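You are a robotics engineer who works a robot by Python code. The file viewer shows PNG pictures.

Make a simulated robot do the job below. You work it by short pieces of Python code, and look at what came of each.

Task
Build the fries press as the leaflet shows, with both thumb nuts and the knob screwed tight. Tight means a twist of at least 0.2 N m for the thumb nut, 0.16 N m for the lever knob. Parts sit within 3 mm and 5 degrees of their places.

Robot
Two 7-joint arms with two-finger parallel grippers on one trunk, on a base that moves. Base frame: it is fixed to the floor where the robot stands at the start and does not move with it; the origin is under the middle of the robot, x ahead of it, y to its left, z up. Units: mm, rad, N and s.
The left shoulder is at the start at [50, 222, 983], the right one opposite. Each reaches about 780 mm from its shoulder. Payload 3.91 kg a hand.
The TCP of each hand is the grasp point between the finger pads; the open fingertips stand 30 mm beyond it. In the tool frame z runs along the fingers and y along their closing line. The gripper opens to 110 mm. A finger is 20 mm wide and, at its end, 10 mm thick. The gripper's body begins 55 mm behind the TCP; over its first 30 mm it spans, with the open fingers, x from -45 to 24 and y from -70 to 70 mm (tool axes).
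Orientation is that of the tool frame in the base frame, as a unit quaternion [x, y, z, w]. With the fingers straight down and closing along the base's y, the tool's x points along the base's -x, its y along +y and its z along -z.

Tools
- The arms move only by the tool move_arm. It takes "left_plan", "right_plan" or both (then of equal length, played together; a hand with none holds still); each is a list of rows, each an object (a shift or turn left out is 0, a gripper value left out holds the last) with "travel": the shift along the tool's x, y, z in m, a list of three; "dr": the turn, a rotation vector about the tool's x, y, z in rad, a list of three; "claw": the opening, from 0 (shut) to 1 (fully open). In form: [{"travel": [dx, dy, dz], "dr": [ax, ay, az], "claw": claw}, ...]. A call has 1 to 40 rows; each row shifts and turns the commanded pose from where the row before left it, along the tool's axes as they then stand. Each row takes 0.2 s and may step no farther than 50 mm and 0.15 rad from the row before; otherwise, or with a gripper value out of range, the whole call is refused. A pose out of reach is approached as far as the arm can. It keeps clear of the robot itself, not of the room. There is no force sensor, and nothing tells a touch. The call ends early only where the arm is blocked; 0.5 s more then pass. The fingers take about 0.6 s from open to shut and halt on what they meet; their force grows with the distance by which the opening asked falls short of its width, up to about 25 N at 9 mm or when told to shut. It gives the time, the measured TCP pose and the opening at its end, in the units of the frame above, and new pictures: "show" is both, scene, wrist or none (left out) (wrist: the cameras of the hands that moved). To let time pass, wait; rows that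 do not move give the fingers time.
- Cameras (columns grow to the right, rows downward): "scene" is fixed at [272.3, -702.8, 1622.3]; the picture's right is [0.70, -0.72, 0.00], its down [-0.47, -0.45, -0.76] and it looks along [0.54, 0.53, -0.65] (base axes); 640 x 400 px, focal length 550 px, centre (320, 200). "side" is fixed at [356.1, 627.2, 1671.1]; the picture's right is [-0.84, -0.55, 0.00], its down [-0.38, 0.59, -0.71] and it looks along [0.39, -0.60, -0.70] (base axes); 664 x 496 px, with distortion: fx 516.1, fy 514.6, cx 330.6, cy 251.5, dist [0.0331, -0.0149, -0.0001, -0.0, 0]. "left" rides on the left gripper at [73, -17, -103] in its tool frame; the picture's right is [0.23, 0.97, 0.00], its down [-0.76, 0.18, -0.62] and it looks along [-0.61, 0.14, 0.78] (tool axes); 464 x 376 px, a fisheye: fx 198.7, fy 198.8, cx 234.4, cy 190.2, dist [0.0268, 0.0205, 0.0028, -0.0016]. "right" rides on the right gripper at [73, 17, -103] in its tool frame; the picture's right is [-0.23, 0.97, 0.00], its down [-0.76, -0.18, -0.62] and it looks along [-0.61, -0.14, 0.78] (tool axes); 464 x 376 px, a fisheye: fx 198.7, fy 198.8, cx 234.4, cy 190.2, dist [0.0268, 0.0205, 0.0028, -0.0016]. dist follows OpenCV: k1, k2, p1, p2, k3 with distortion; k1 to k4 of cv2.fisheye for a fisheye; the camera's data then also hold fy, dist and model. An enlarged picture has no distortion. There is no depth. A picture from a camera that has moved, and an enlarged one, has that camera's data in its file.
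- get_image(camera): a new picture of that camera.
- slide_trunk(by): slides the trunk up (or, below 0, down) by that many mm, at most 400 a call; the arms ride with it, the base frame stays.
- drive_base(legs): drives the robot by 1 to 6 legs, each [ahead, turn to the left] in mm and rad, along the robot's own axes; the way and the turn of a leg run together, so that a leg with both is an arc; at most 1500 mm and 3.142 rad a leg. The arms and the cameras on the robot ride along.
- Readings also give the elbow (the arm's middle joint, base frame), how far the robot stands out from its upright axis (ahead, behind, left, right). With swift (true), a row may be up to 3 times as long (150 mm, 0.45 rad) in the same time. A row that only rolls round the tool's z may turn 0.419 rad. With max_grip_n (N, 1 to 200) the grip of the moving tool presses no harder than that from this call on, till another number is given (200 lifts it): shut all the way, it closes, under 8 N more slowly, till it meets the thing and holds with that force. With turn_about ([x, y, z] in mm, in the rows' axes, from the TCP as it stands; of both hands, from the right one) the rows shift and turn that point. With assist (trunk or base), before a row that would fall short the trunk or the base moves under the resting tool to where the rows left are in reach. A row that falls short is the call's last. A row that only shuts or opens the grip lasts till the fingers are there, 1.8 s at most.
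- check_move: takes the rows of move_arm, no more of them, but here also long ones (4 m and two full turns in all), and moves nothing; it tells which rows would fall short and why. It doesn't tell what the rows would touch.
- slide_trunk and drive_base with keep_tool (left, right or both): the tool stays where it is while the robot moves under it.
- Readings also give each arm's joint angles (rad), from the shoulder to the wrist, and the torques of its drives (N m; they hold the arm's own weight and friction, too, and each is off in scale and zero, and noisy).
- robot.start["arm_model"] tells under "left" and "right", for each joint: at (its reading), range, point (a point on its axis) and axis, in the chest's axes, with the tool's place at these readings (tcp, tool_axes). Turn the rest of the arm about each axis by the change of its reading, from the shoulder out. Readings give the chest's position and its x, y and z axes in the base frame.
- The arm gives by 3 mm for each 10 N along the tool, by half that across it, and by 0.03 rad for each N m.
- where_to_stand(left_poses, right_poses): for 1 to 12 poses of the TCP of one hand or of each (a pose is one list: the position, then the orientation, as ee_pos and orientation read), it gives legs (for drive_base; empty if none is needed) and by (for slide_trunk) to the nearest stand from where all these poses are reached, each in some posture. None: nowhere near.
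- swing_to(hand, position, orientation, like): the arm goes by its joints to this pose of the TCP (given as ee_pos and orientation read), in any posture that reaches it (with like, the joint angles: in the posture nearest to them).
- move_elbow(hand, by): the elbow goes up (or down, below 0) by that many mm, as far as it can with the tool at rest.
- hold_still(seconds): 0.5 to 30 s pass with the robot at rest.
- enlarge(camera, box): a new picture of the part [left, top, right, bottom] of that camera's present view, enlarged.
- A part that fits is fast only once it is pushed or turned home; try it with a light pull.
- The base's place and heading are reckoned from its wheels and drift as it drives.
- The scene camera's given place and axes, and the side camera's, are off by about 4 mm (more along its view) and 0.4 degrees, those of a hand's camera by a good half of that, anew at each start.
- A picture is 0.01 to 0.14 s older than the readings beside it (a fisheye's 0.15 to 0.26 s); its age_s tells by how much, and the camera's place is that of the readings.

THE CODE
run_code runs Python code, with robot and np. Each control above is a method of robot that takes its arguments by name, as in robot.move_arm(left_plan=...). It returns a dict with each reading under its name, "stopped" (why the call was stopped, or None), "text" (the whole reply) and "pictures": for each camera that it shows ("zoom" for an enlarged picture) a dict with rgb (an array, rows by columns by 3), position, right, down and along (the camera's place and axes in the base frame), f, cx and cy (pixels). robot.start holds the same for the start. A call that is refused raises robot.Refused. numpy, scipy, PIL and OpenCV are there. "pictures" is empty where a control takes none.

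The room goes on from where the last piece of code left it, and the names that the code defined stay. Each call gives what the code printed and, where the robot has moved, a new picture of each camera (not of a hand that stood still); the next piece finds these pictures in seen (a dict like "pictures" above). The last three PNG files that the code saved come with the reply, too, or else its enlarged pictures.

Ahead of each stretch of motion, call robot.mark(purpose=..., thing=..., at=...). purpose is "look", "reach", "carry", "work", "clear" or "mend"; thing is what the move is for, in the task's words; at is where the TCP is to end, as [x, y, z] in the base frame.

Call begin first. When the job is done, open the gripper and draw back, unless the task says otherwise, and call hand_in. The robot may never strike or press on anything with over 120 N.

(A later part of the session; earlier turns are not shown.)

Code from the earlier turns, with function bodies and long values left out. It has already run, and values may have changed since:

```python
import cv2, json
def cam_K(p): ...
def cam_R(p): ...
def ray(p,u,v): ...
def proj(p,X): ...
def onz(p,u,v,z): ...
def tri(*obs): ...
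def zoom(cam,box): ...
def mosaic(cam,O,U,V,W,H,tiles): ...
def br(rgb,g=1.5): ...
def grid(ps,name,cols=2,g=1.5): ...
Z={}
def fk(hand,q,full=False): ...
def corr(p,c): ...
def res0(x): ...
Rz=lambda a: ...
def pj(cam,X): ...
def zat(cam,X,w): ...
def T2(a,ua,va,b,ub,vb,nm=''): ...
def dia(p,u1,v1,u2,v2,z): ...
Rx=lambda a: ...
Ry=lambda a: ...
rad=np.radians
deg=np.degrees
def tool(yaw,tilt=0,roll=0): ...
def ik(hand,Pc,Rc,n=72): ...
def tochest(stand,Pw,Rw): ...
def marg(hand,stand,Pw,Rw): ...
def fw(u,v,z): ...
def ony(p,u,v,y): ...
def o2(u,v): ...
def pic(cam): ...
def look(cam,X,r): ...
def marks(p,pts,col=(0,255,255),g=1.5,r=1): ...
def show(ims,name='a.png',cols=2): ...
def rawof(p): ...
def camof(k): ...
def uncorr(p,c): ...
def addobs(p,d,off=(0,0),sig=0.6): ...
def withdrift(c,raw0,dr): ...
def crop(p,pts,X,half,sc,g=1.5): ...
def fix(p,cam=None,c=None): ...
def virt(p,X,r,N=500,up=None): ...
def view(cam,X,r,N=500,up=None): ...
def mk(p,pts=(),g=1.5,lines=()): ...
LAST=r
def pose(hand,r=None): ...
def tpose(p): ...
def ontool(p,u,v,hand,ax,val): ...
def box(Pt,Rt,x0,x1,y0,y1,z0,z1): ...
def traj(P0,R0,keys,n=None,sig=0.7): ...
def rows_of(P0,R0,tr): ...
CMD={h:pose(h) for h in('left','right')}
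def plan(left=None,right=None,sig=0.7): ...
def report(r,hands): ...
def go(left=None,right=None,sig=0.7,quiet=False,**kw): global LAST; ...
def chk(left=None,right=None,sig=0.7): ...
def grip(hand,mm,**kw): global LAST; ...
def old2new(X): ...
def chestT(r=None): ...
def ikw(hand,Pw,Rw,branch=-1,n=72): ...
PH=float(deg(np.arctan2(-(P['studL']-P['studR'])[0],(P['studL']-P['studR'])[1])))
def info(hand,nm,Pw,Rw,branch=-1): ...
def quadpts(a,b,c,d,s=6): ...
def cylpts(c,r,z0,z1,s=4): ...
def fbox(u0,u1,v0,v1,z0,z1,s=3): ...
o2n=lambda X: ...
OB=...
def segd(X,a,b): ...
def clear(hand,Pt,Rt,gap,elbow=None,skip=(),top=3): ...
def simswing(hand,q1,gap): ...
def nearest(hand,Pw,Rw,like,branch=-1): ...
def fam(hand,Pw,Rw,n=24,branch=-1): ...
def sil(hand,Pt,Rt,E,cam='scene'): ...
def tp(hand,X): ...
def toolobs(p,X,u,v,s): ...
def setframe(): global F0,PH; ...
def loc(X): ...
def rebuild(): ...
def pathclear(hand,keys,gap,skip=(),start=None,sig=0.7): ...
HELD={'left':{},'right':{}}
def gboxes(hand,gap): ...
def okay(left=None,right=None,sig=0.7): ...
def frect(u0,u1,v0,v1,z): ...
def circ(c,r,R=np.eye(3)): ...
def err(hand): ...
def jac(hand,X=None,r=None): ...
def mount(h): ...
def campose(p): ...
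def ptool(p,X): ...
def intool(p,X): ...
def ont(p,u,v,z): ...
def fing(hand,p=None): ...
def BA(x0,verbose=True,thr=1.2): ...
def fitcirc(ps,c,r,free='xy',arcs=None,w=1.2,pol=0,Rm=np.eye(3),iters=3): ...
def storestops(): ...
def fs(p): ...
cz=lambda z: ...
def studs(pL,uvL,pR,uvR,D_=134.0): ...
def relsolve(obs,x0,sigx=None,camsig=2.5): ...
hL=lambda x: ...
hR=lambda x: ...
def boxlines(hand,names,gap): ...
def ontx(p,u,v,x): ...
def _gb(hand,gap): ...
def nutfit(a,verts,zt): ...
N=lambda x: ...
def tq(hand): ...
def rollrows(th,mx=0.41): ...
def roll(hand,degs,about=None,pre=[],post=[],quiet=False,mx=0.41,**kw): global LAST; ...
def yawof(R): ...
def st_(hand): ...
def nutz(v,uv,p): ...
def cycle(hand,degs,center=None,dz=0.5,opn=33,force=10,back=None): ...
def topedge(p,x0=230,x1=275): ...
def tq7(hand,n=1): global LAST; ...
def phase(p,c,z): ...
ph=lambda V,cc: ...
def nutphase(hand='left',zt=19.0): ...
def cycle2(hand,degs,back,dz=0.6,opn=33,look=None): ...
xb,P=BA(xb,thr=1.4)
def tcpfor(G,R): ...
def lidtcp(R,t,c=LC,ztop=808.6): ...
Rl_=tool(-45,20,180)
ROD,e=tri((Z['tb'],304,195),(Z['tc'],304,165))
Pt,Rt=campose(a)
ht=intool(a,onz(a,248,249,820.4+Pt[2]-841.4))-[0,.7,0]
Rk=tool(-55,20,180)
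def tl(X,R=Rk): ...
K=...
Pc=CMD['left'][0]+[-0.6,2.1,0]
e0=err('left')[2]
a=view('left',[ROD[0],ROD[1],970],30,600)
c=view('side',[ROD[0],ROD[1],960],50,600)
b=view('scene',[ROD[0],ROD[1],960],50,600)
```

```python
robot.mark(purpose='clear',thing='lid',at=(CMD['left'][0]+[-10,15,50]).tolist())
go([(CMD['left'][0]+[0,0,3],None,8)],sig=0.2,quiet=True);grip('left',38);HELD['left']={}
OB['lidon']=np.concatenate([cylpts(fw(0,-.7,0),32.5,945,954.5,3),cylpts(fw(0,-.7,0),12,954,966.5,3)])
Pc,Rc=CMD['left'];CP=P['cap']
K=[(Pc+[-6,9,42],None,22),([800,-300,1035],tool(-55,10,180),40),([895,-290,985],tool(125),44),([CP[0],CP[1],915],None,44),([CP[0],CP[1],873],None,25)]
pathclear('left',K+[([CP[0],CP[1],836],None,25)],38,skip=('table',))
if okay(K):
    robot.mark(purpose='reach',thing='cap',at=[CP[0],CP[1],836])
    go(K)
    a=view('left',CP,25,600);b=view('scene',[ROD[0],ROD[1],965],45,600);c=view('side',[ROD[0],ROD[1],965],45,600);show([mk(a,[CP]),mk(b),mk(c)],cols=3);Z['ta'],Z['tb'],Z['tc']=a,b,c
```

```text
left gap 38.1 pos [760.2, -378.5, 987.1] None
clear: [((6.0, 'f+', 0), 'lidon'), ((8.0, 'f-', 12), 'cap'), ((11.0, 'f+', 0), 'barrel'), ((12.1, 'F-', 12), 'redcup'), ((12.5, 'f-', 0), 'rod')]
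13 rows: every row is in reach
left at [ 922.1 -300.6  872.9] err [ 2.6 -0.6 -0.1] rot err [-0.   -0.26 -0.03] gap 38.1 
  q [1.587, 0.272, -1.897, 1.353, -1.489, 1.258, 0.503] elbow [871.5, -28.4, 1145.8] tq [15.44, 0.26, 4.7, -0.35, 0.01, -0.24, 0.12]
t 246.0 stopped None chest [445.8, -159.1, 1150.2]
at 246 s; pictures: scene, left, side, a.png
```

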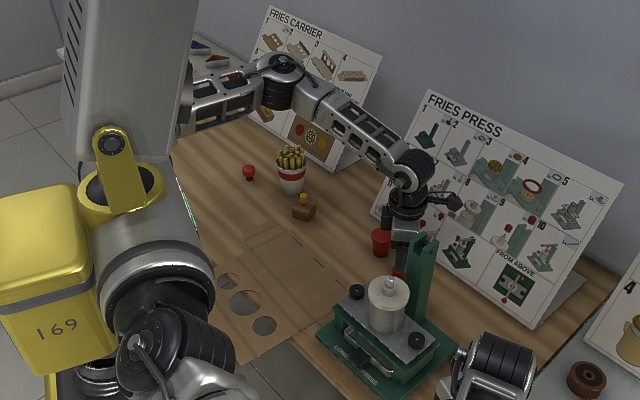

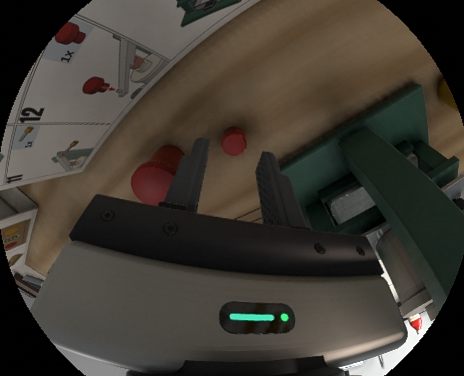

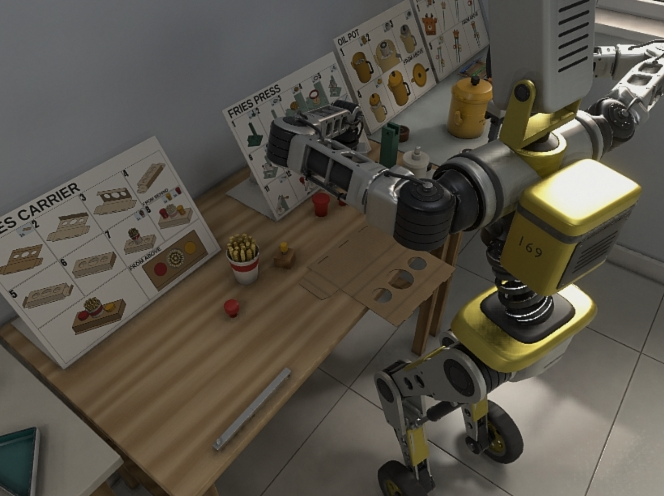

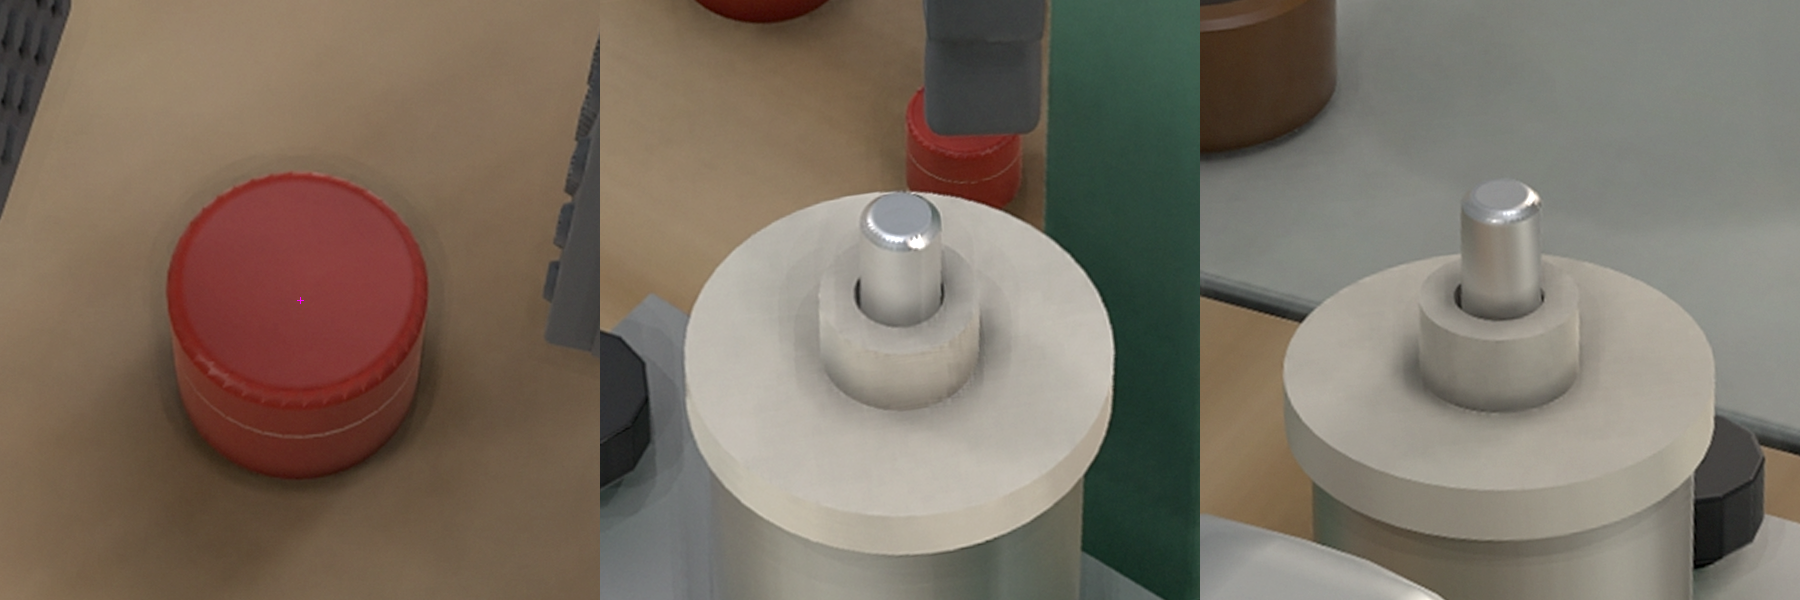

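```python
ROD,e=tri((Z['tb'],301,212),(Z['tc'],301,194));print(loc(ROD),e,loc(tri((Z['tb'],299,292),(Z['tc'],299,295))[0]));Z['rods'],Z['rodd']=Z['tb'],Z['tc']
a=Z['ta'];X=onz(a,297,283,816.7);Xt=intool(a,X);print(X,Xt)
CG=CMD['left'][0]+CMD['left'][1]@np.array([Xt[0]+.5,Xt[1]-.7,0]);CG[2]=836;print(CG)
go([(CG+[0,0,12],None,15),(CG,None,9)],sig=0.5);grip('left',0);CGRIP=pose('left');OB.pop('cap')
Z['cg']=view('left',tp('left',[0,0,20]),25,400)
HELD['left']={'cap':([-11,-11,19],[11,11,36.5])}
Pc=CMD['left'][0];Rk=tool(125);hz=ROD[2]+10+36.5
K=[(Pc+[0,0,50],None,25),([895,-290,990],None,44),([810,-310,1050],None,44),([ROD[0]-1,ROD[1]+8,1048],None,35),([ROD[0]-1.5,ROD[1]+.7,hz+1],None,15)]
pathclear('left',K,22,skip=('table',))
if LAST['left_finger_gap']>18 and okay(K):
    robot.mark(purpose='carry',thing='cap',at=[ROD[0],ROD[1],1011])
    go(K)
    a=view('left',ROD+[0,0,12],26,600);b=view('scene',ROD+[0,0,12],32,600);c=view('side',ROD+[0,0,12],32,600);show([mk(a,g=1.8),mk(b),mk(c)],cols=3);Z['ta'],Z['tb'],Z['tc']=a,b,c
```

```text
[ -0.1  -0.8 984.1] [0.3, 0.3] [ -0.1  -0.5 966.2]
[ 918.15588401 -299.17188367  816.7       ] [-3.25785995  1.41045795 55.55181505]
[ 917.32058767 -298.17086902  836.        ]
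left at [ 917.9 -298.5  835. ] err [ 0.6 -0.3 -1. ] rot err [-0.   -0.26 -0.03] gap 38.1 
  q [1.52, 0.258, -1.925, 1.323, -1.532, 1.201, 0.504] elbow [865.9, -33.0, 1129.5] tq [15.52, -1.16, 4.33, -0.47, 0.0, -0.29, 0.06]
t 247.4 stopped None chest [445.8, -159.2, 1150.2]
left gap 21.0 pos [917.9, -298.5, 834.8] None
clear: [((13.1, 'cap', 12), 'rod'), ((16.7, 'F-', 0), 'redcup'), ((22.9, 'f+', 0), 'base'), ((28.6, 'cap', 12), 'lidon'), ((32.6, 'f-', 9), 'post')]
13 rows: every row is in reach
left at [ 764.6 -387.3 1030.7] err [ 1.1 -1.  -0.9] rot err [-0.   -0.26 -0.03] gap 21.0 
  q [1.874, -0.019, -1.684, 1.482, -1.262, 1.485, 0.908] elbow [831.9, -107.1, 1240.6] tq [13.54, 1.72, 4.96, -1.94, 0.07, -0.11, 0.04]
t 250.9 stopped None chest [444.9, -158.8, 1154.0]
at 251 s; pictures: scene, left, side, a.png
```

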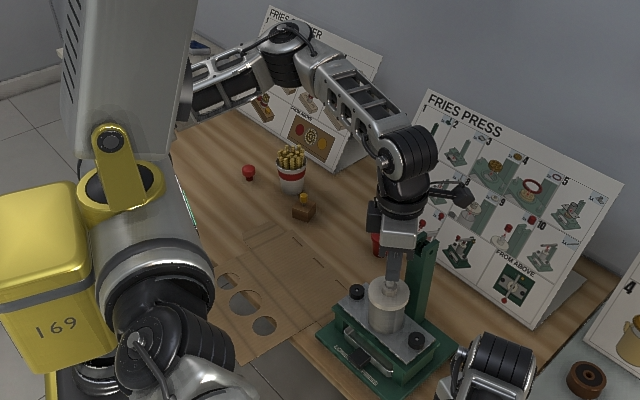

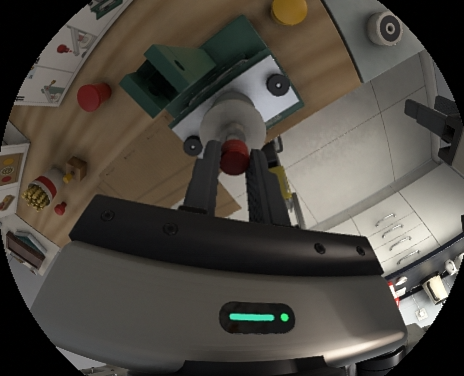

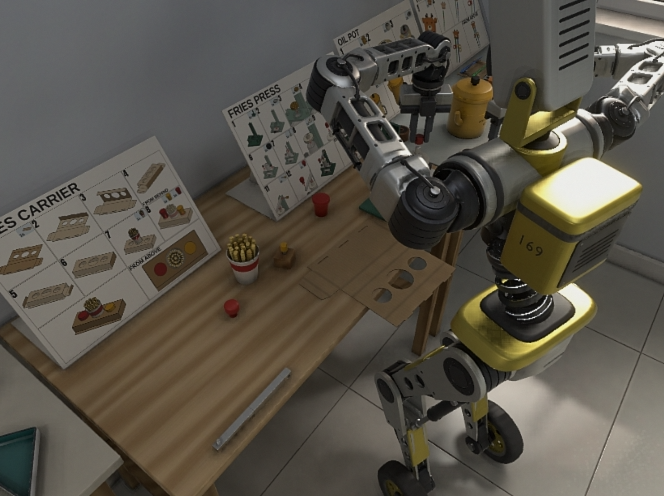

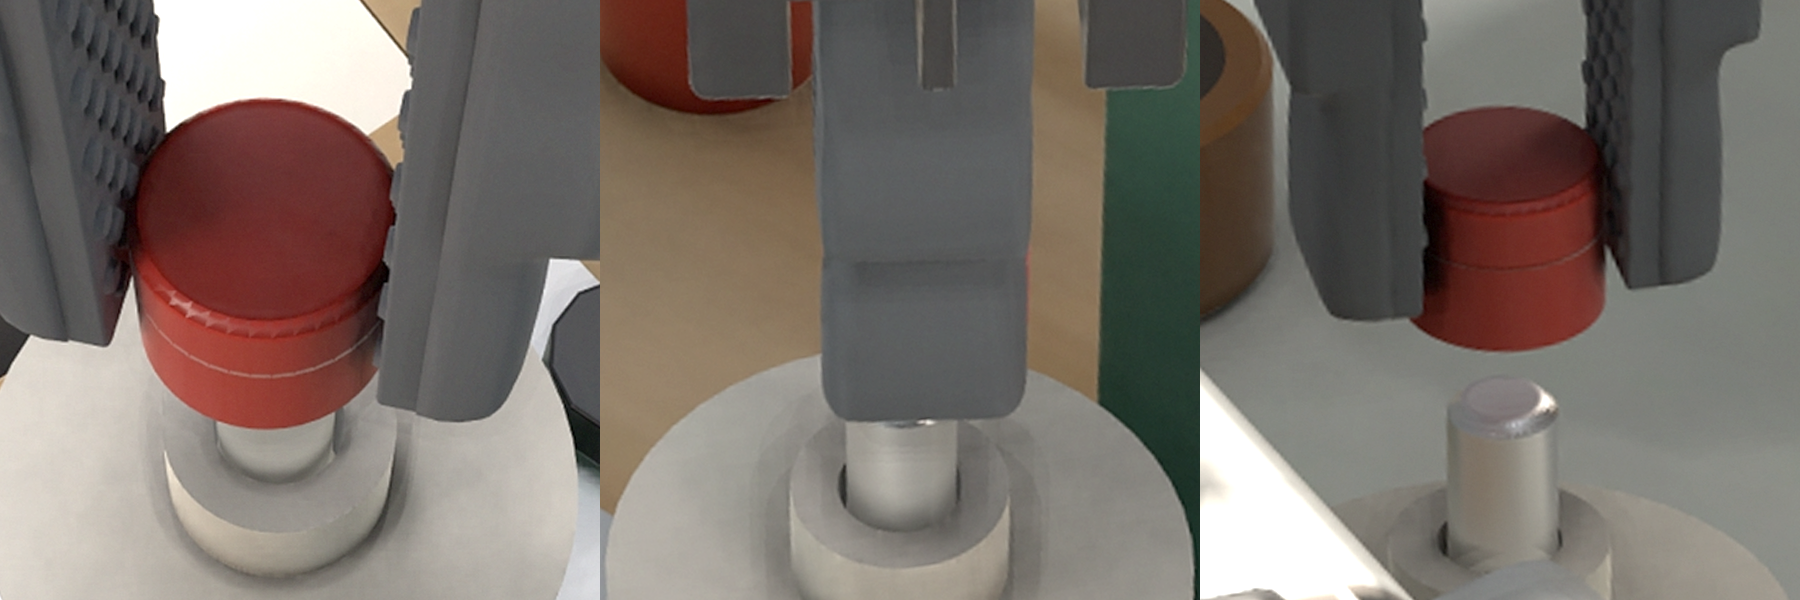

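```python
HB=tuple(loc(tri((Z['rods'],299,292),(Z['rodd'],299,295))[0]));RL=tuple(loc(ROD))
x=relsolve([(Z['ta'],264,208,N,.2),(Z['tc'],303,155,N,.25),(Z['ta'],279,443,HB,.3),(Z['tc'],300,542,HB,.3),(Z['tc'],303,398,RL,.2)],np.array([0,-3,1012.5]),[9,9,1.2],1.5)
d1=Rz(rad(PH))@np.r_[x[:2]-np.array(RL[:2]),0];print(d1)
d=np.array([1.09,-2.75,0])*.65+d1*.35;print(d)
Pc=CMD['left'][0]-d;e0=err('left')[2]
go([(Pc+[0,0,-3],None,4),(Pc+[0,0,-15.5],None,5)],sig=0.4,quiet=True);st_('left')
if err('left')[2]-e0<2.2:
    go([(Pc+[0,0,-24],None,4)],sig=0.3,quiet=True);st_('left')
b=view('scene',ROD,32,500);c=view('side',ROD,32,500);a=view('left',ROD,26,500);show([mk(a,g=1.8),mk(b),mk(c)],cols=3);Z['tc']=c
```

```text
x [   0.04   -1.94 1013.98] +- [0.28 0.33 0.32] res [0.1, 0.2, 0.3, 0.2, 0.2] shifts [('left', [0.8, 2.1, -0.3]), ('side', [0.2, -0.2, 0.3])]
[ 0.05602922 -1.14880806  0.        ]
[ 0.72811023 -2.18958282  0.        ]
t252.3 loc [  -1.7    1.3 1015.8] err [ 0.8 -0.7 -0.3] yaw 125.0 lag -0.0 gap 21.0 q7 0.92 tq [13.34  1.58  4.49 -1.57 -0.04 -0.24  0.11]
t253.2 loc [  -1.7    1.1 1009.3] err [ 0.8 -0.9  1.7] yaw 125.0 lag -0.0 gap 21.0 q7 0.925 tq [11.3   0.35  3.25 -1.31 -0.03 -0.34  0.03]
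at 253 s; pictures: scene, left, side, a.png
```

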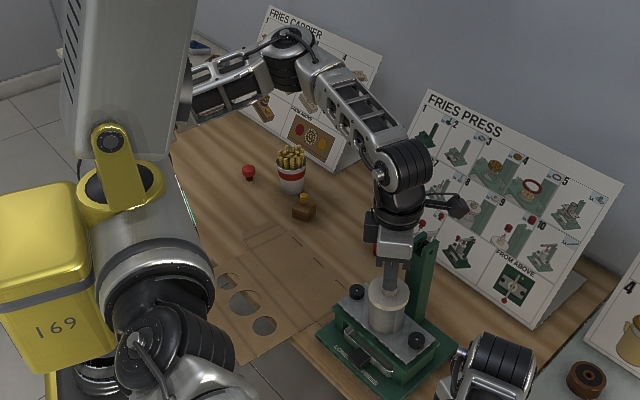

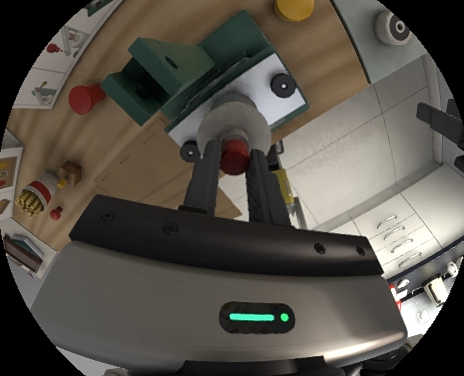

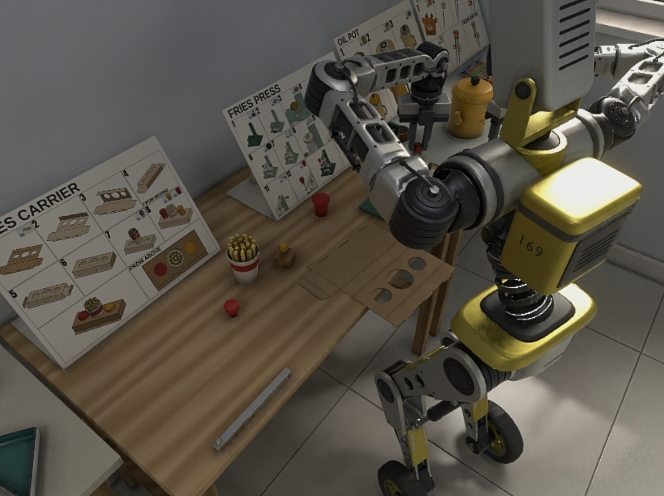

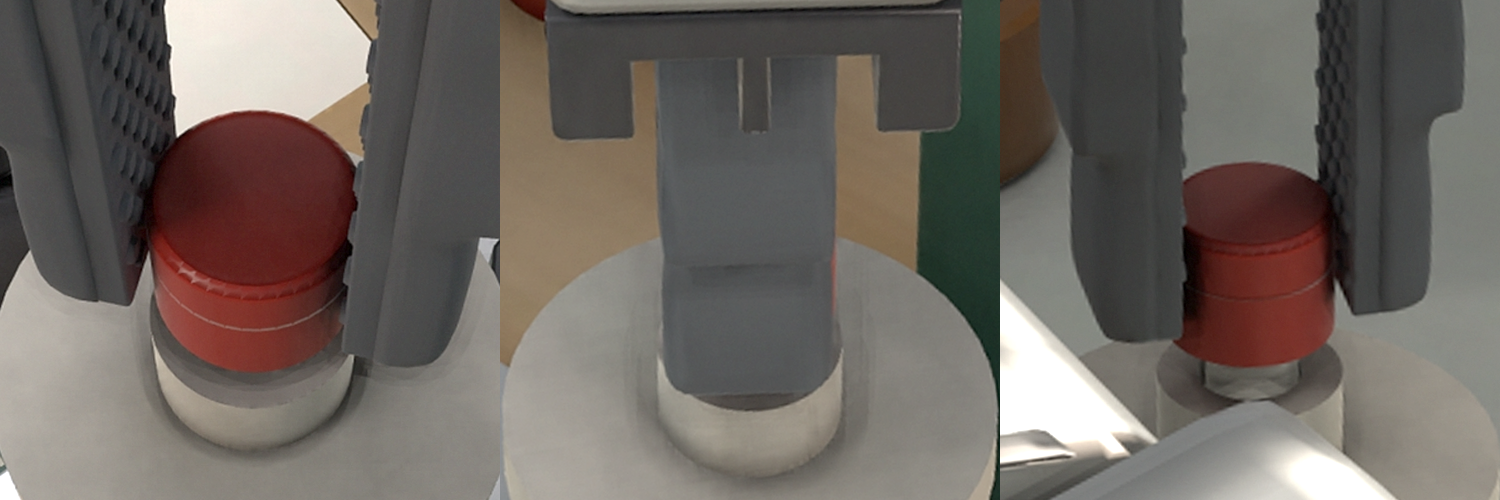

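```python
import inspect
print(st_('left')); print(err('left'))
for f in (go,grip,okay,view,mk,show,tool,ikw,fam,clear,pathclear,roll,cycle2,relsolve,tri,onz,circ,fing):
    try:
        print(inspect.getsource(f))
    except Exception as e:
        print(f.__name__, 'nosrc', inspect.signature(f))
print({k:np.round(v,1) for k,v in P.items()})
print(OB.keys(), HELD)
```

```text
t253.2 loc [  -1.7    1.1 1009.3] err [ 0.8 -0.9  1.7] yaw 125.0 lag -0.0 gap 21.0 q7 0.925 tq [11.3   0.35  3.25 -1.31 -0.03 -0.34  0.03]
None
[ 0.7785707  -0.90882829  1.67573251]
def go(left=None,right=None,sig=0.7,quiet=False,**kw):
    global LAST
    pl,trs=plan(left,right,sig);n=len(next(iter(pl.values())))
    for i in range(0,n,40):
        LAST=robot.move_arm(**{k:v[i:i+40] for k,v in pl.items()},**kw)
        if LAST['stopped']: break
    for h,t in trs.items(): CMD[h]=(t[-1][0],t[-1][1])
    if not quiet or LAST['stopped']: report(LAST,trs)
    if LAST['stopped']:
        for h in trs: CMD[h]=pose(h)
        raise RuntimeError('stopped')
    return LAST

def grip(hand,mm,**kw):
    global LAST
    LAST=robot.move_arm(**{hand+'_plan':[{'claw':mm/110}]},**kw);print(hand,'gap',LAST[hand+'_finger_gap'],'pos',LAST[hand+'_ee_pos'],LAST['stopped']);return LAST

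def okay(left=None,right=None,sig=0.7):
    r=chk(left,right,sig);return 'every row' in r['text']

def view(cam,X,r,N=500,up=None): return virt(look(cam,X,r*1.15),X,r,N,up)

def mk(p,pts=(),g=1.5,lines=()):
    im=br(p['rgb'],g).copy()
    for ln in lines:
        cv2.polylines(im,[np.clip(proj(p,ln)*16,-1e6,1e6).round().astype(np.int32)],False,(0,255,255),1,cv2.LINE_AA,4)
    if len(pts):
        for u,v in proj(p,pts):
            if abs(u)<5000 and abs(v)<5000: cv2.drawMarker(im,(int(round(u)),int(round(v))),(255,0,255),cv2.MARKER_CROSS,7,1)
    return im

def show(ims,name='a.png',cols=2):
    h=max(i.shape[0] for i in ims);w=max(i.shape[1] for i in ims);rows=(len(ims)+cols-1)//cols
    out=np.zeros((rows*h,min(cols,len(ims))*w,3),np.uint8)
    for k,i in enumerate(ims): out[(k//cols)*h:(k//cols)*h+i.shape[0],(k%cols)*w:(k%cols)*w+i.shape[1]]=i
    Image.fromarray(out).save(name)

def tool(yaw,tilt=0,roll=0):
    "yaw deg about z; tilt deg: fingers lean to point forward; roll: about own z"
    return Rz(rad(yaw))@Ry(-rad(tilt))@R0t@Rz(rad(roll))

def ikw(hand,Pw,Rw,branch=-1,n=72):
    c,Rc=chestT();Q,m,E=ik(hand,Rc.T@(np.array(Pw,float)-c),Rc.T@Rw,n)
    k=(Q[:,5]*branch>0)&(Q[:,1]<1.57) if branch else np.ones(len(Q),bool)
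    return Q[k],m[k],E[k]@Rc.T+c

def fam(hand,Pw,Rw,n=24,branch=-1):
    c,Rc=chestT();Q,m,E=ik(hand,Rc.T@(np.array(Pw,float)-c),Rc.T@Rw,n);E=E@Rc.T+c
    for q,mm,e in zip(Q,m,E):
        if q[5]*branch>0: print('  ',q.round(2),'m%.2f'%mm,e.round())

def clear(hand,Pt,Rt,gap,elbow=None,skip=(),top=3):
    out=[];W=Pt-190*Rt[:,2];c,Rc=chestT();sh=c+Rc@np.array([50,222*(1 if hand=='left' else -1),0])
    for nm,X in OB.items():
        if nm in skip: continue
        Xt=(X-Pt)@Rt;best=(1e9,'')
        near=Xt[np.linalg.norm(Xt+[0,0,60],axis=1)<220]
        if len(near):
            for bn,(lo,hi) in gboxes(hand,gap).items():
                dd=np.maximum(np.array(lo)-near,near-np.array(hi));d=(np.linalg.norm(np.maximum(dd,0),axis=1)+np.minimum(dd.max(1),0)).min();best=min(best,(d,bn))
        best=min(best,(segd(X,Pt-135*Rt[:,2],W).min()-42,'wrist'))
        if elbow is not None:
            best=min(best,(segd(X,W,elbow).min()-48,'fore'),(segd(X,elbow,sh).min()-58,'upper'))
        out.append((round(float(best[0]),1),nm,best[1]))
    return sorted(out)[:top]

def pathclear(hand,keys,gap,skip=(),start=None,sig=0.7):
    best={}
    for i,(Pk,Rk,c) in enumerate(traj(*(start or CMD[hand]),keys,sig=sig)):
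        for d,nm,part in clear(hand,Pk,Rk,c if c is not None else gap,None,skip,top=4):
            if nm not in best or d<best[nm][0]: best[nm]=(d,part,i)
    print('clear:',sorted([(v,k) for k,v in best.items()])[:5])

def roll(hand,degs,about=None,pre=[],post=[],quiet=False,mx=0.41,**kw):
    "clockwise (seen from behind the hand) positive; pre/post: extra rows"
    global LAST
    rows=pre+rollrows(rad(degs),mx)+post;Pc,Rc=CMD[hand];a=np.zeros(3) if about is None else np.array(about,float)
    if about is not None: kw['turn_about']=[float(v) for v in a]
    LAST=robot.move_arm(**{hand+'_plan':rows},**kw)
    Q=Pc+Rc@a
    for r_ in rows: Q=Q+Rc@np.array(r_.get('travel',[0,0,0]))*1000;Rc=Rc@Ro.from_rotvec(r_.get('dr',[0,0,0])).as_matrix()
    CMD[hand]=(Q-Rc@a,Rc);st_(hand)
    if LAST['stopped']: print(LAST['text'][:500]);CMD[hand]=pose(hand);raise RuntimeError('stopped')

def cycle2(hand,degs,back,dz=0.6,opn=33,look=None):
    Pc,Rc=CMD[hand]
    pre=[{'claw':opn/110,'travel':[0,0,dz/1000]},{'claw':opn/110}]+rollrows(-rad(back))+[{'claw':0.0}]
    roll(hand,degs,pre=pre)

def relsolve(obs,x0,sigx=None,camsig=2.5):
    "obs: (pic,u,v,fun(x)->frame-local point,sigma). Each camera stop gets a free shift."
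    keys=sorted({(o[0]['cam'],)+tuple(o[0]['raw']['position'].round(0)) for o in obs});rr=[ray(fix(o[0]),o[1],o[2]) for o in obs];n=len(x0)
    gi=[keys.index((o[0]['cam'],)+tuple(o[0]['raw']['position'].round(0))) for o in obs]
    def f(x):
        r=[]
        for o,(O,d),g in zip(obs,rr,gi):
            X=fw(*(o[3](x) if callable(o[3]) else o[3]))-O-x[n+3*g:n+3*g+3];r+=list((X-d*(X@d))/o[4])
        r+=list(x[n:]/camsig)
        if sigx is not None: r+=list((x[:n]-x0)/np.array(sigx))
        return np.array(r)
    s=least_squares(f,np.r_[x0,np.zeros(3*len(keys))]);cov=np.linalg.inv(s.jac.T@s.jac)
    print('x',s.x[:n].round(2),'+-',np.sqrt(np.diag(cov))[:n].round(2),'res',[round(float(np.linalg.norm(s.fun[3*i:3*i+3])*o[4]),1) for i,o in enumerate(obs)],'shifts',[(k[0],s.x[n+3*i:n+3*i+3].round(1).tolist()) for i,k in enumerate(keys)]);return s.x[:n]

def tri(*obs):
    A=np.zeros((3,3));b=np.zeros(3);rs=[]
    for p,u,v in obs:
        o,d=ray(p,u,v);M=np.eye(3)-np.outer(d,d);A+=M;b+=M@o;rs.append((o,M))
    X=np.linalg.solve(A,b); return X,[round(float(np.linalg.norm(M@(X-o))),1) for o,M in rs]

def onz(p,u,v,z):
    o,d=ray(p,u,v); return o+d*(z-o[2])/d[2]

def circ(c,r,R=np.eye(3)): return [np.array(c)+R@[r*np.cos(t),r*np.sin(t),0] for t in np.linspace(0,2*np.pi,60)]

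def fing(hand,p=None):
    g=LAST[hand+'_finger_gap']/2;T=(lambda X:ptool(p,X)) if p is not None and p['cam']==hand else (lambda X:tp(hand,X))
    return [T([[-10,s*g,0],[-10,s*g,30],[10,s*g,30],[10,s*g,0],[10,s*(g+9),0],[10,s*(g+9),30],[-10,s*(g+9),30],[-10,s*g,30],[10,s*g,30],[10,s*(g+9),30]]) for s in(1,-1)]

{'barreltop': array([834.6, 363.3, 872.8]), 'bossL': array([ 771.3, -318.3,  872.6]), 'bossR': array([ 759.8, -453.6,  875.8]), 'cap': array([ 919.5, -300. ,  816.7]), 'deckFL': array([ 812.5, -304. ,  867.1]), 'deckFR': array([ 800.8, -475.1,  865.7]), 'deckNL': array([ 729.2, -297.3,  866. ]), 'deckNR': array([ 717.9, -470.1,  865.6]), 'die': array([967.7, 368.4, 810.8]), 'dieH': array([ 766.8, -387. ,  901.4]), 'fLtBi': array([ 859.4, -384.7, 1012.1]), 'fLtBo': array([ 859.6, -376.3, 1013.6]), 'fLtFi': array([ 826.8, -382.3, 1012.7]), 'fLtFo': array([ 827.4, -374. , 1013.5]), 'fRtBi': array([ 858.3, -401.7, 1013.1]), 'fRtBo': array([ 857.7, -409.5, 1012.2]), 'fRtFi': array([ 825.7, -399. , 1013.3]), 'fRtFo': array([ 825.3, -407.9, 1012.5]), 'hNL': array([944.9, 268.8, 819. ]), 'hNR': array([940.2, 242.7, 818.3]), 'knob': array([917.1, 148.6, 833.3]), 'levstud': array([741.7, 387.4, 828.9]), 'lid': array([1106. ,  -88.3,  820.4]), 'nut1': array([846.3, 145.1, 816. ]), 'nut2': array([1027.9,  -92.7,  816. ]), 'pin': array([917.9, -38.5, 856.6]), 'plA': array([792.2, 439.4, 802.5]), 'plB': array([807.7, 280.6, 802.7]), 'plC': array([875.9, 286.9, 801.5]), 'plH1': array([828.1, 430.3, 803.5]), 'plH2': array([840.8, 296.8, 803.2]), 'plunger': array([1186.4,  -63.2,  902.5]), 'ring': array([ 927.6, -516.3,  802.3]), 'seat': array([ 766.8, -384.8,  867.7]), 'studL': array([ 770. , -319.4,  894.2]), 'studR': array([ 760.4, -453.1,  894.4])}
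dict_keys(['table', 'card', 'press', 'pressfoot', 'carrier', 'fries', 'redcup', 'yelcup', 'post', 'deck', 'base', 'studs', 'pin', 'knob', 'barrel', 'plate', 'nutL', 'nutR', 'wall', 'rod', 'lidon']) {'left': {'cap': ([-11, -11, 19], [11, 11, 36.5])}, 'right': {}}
at 253 s; pictures: none, as the robot has not moved
```

```python
a=robot.get_image(camera='scene')['pictures']['scene']['rgb'];b=robot.get_image(camera='side')['pictures']['side']['rgb']
show([a,b],'a.png',2)
print(Z.keys())
```

```text
dict_keys(['s1', 's2', 's3', 's4', 'd1', 'd2', 'd3', 'd4', 'g1', 'g2', 'g3', 'g4', 'r1', 'r2', 'l1', 'l2', 'r3', 'l3', 'd5', 'ps', 'pd', 'bs', 'bd', 'r4', 'l4', 'ts', 'td', 'vs', 'vd', 'ns', 'nd', 'qs', 'qd', 'us', 'ud', 'es', 'ed', 'r5', 'l5', 'r6', 'l6', 'l7', 'r7', 'd7', 'ca', 'cb', 'cc', 'pa', 'L1', 'L2', 'L3', 'R1', 'R2', 'L4', 't1', 'f1', 'f2', 'f3', 'f4', 'tg', 'ta', 'tb', 'tc', 'c1', 'c2', 'c3', 'c4', 'c5', 'c6', 'dg', 'rg', 'bg', 'sr', 'h1', 'h2', 'h3', 'h4', 'h5', 'k1', 'k2', 'k3', 'k4', 'k5', 'k6', 'ng', 'n0', 'n1', 'fr0', 'w1', 'p1', 'p2', 'Lnut', 'tb0', 'ta0', 'pg', 'pgs', 'rods', 'rodd', 'lg', 'cg'])
at 253 s; pictures: a.png
```

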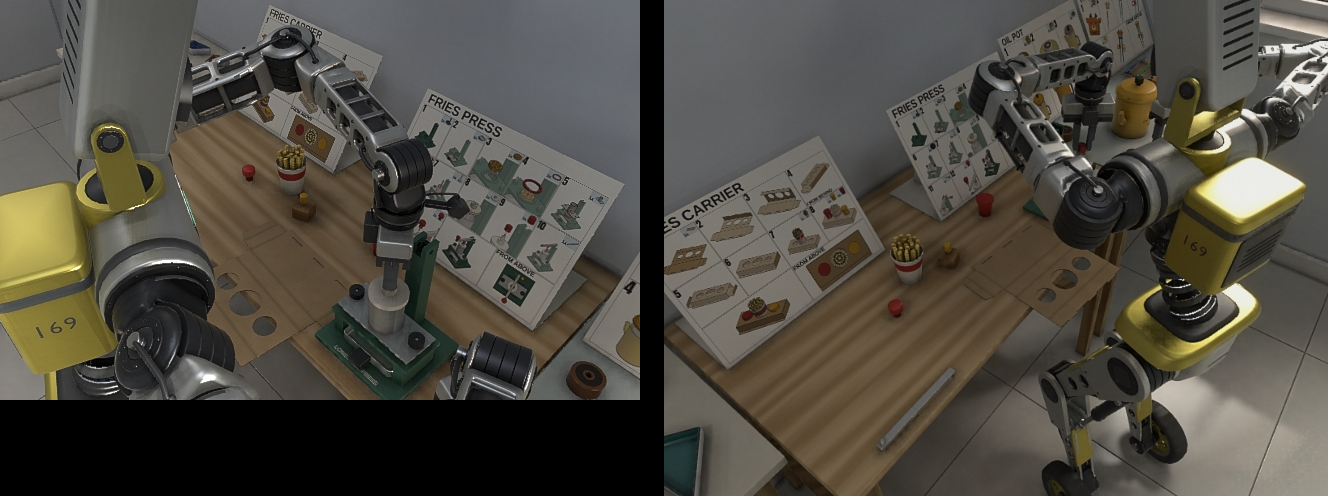

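```python
a=zoom('scene',[440,190,580,320]);b=view('side',(735,295,812),125,900)
Z['lev1']=b
show([cv2.resize(br(a['rgb'],1.4),None,fx=900/a['rgb'].shape[1],fy=900/a['rgb'].shape[1],interpolation=cv2.INTER_CUBIC),mk(b)],'a.png',2)
```

```text
at 253 s; pictures: a.png
```

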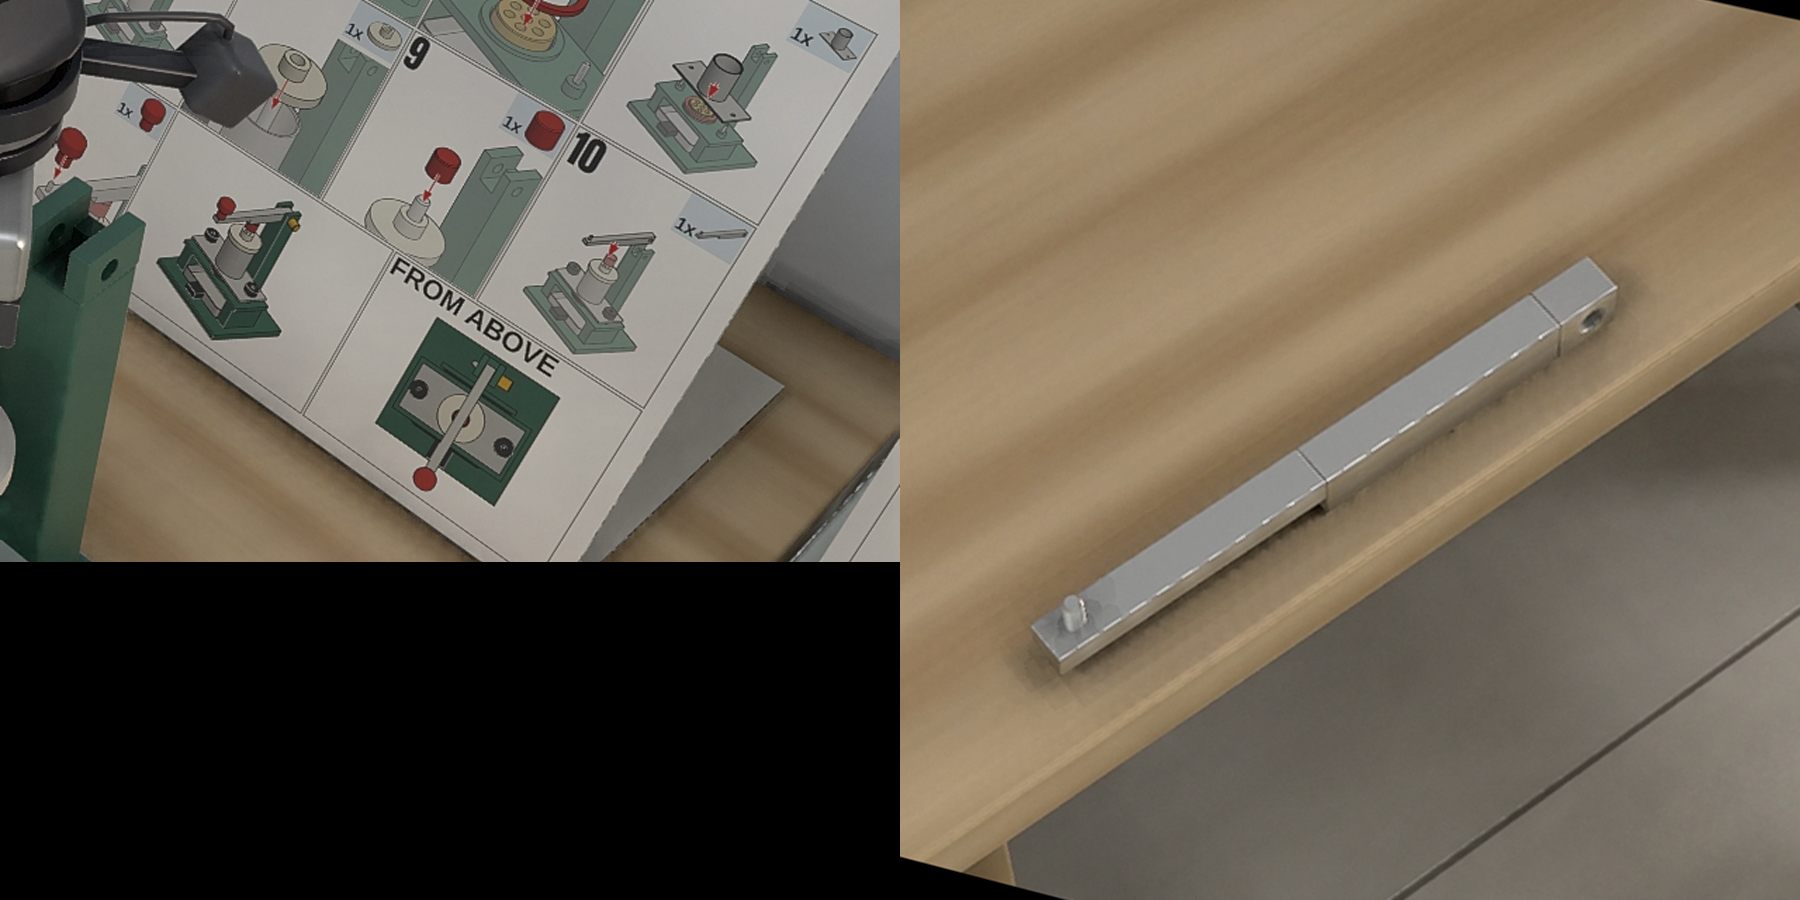

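```python
p=Z['lev1']
pts={'hA':(688,257),'hB':(717,287),'s1A':(632,294),'s1B':(660,324),'s2A':(398,450),'s2B':(426,482),'eA':(131,627),'eB':(161,660)}
for zt in (815.5,817):
    W={k:onz(p,*v,zt) for k,v in pts.items()}
    print(zt,{k:v.round(1).tolist() for k,v in W.items()})
    h=(W['hA']+W['hB'])/2;e=(W['eA']+W['eB'])/2;d=(e-h);print('len',np.linalg.norm(d),'yaw',deg(np.arctan2(d[1],d[0])),'w',[np.linalg.norm(W[a+'A']-W[a+'B']).round(1) for a in('h','s1','s2','e')],[((W[a+'A']+W[a+'B'])/2-h)@d/np.linalg.norm(d) for a in('s1','s2')])
a=view('side',(729,205,808),22,600);b=view('side',(741,387,816),22,600);c=view('side',(735,297,810),22,600)
Z['lev2'],Z['lev3'],Z['lev4']=a,b,c
show([mk(a),mk(c),mk(b)],'a.png',3)
show([mk(Z['vs']),mk(Z['vd']),mk(Z['ps']),mk(Z['pd'])],'b.png',2)
```

```text
815.5 {'hA': [735.9, 203.3, 815.5], 'hB': [723.1, 204.1, 815.5], 's1A': [737.4, 223.8, 815.5], 's1B': [724.8, 224.7, 815.5], 's2A': [743.0, 307.1, 815.5], 's2B': [730.3, 308.0, 815.5], 'eA': [749.4, 397.0, 815.5], 'eB': [736.3, 397.3, 815.5]}
len 193.8955994121524 yaw 86.06165461244056 w [np.float64(12.9), np.float64(12.6), np.float64(12.8), np.float64(13.0)] [np.float64(20.617043698442394), np.float64(104.11837344599127)]
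817 {'hA': [735.3, 204.0, 817.0], 'hB': [722.5, 204.8, 817.0], 's1A': [736.8, 224.5, 817.0], 's1B': [724.2, 225.4, 817.0], 's2A': [742.4, 307.7, 817.0], 's2B': [729.6, 308.6, 817.0], 'eA': [748.7, 397.4, 817.0], 'eB': [735.7, 397.7, 817.0]}
len 193.55682233910613 yaw 86.06165461244058 w [np.float64(12.8), np.float64(12.6), np.float64(12.8), np.float64(13.0)] [np.float64(20.581021314539946), np.float64(103.93645638385419)]
at 253 s; pictures: a.png, b.png
```

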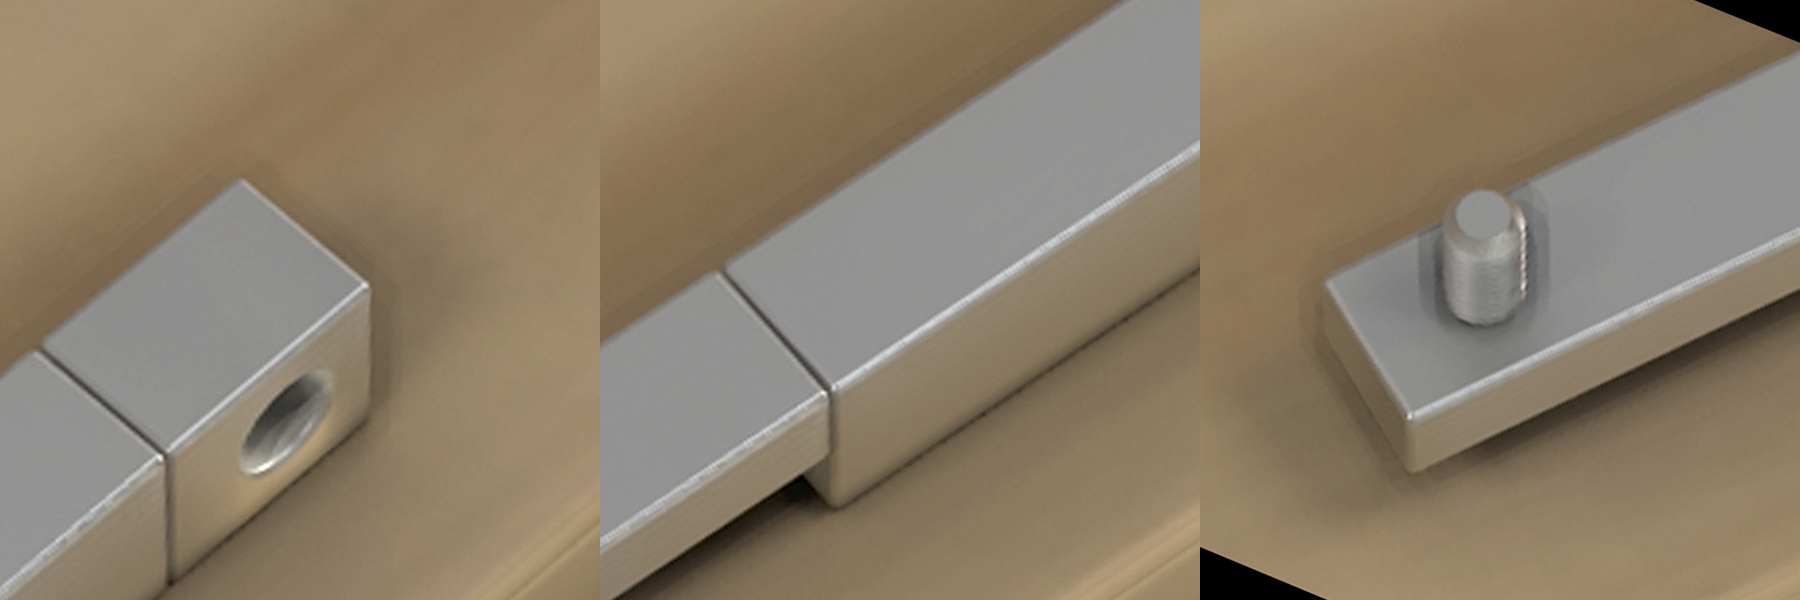

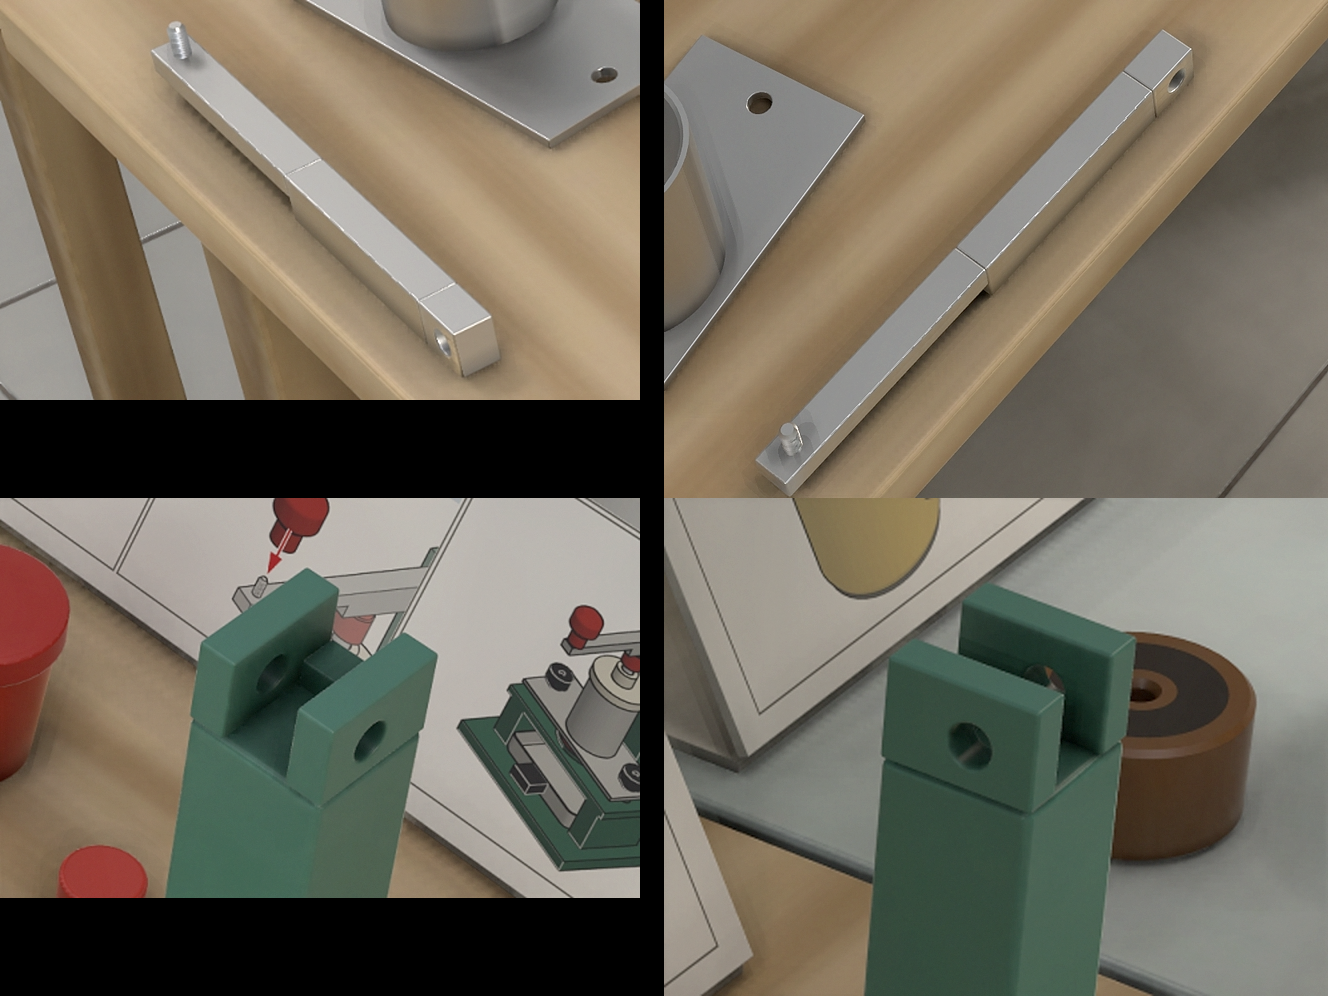

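```python
def onpl(p,u,v,X0,n):
    o,d=ray(p,u,v);n=np.array(n,float);return o+d*((np.array(X0)-o)@n)/(d@n)
p=Z['lev2'];ld=Rz(rad(86.06))@[1,0,0];ln=np.array([-ld[1],ld[0],0])
c0=onz(p,369,289,815.5);print(c0,onz(p,242,179,815.5))
for nm,uv in dict(top=(369,289),bot=(369,421),hc=(286,421),hl=(241,455),hr=(332,388),ht=(318,369),hb=(256,476),st=(165,457),sb=(167,585)).items():
    X=onpl(p,*uv,c0,ln);print(nm,round((X-c0)@ld,2),round(X[2]-c0[2],2))
p=Z['lev3'];e0=onz(p,208,420,815.5);print(e0,onz(p,123,283,815.5),'stud base',onz(p,283,288,815.5),onpl(p,282,213,onz(p,283,288,815.5),[1,0.3,0]),onpl(p,212,472,e0,ln)-e0)
ps=fix(Z['ps'].get('raw',Z['ps']),'scene');pd=fix(Z['pd'].get('raw',Z['pd']),'side')
Z['ps'],Z['pd']=ps,pd
a=virt(ps,fw(77,0,1002),32,800);b=virt(pd,fw(77,0,1002),32,800);Z['fa'],Z['fb']=a,b
def box(u0,u1,v0,v1,z0,z1): 
    return [[fw(u0,v0,z),fw(u1,v0,z),fw(u1,v1,z),fw(u0,v1,z),fw(u0,v0,z)] for z in(z0,z1)]
show([mk(a),mk(b)],'a.png',2)
```

```text
[722.66846344 204.62884724 815.5       ] [735.93507509 203.49226473 815.5       ]
top 0.0 0.0
bot -0.11 -18.09
hc 8.54 -8.41
hl 13.18 -7.86
hr 3.79 -9.21
ht 5.24 -5.01
hb 11.65 -12.46
st 20.87 0.53
sb 20.87 -17.09
[736.4464108  397.81594839 815.5       ] [749.3444969  397.10226374 815.5       ] stud base [742.72641298 387.38654317 815.5       ] [742.7006101  387.47255278 827.39201737] [-0.01875768 -0.2723455  -8.68407941]
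at 253 s; pictures: a.png
```

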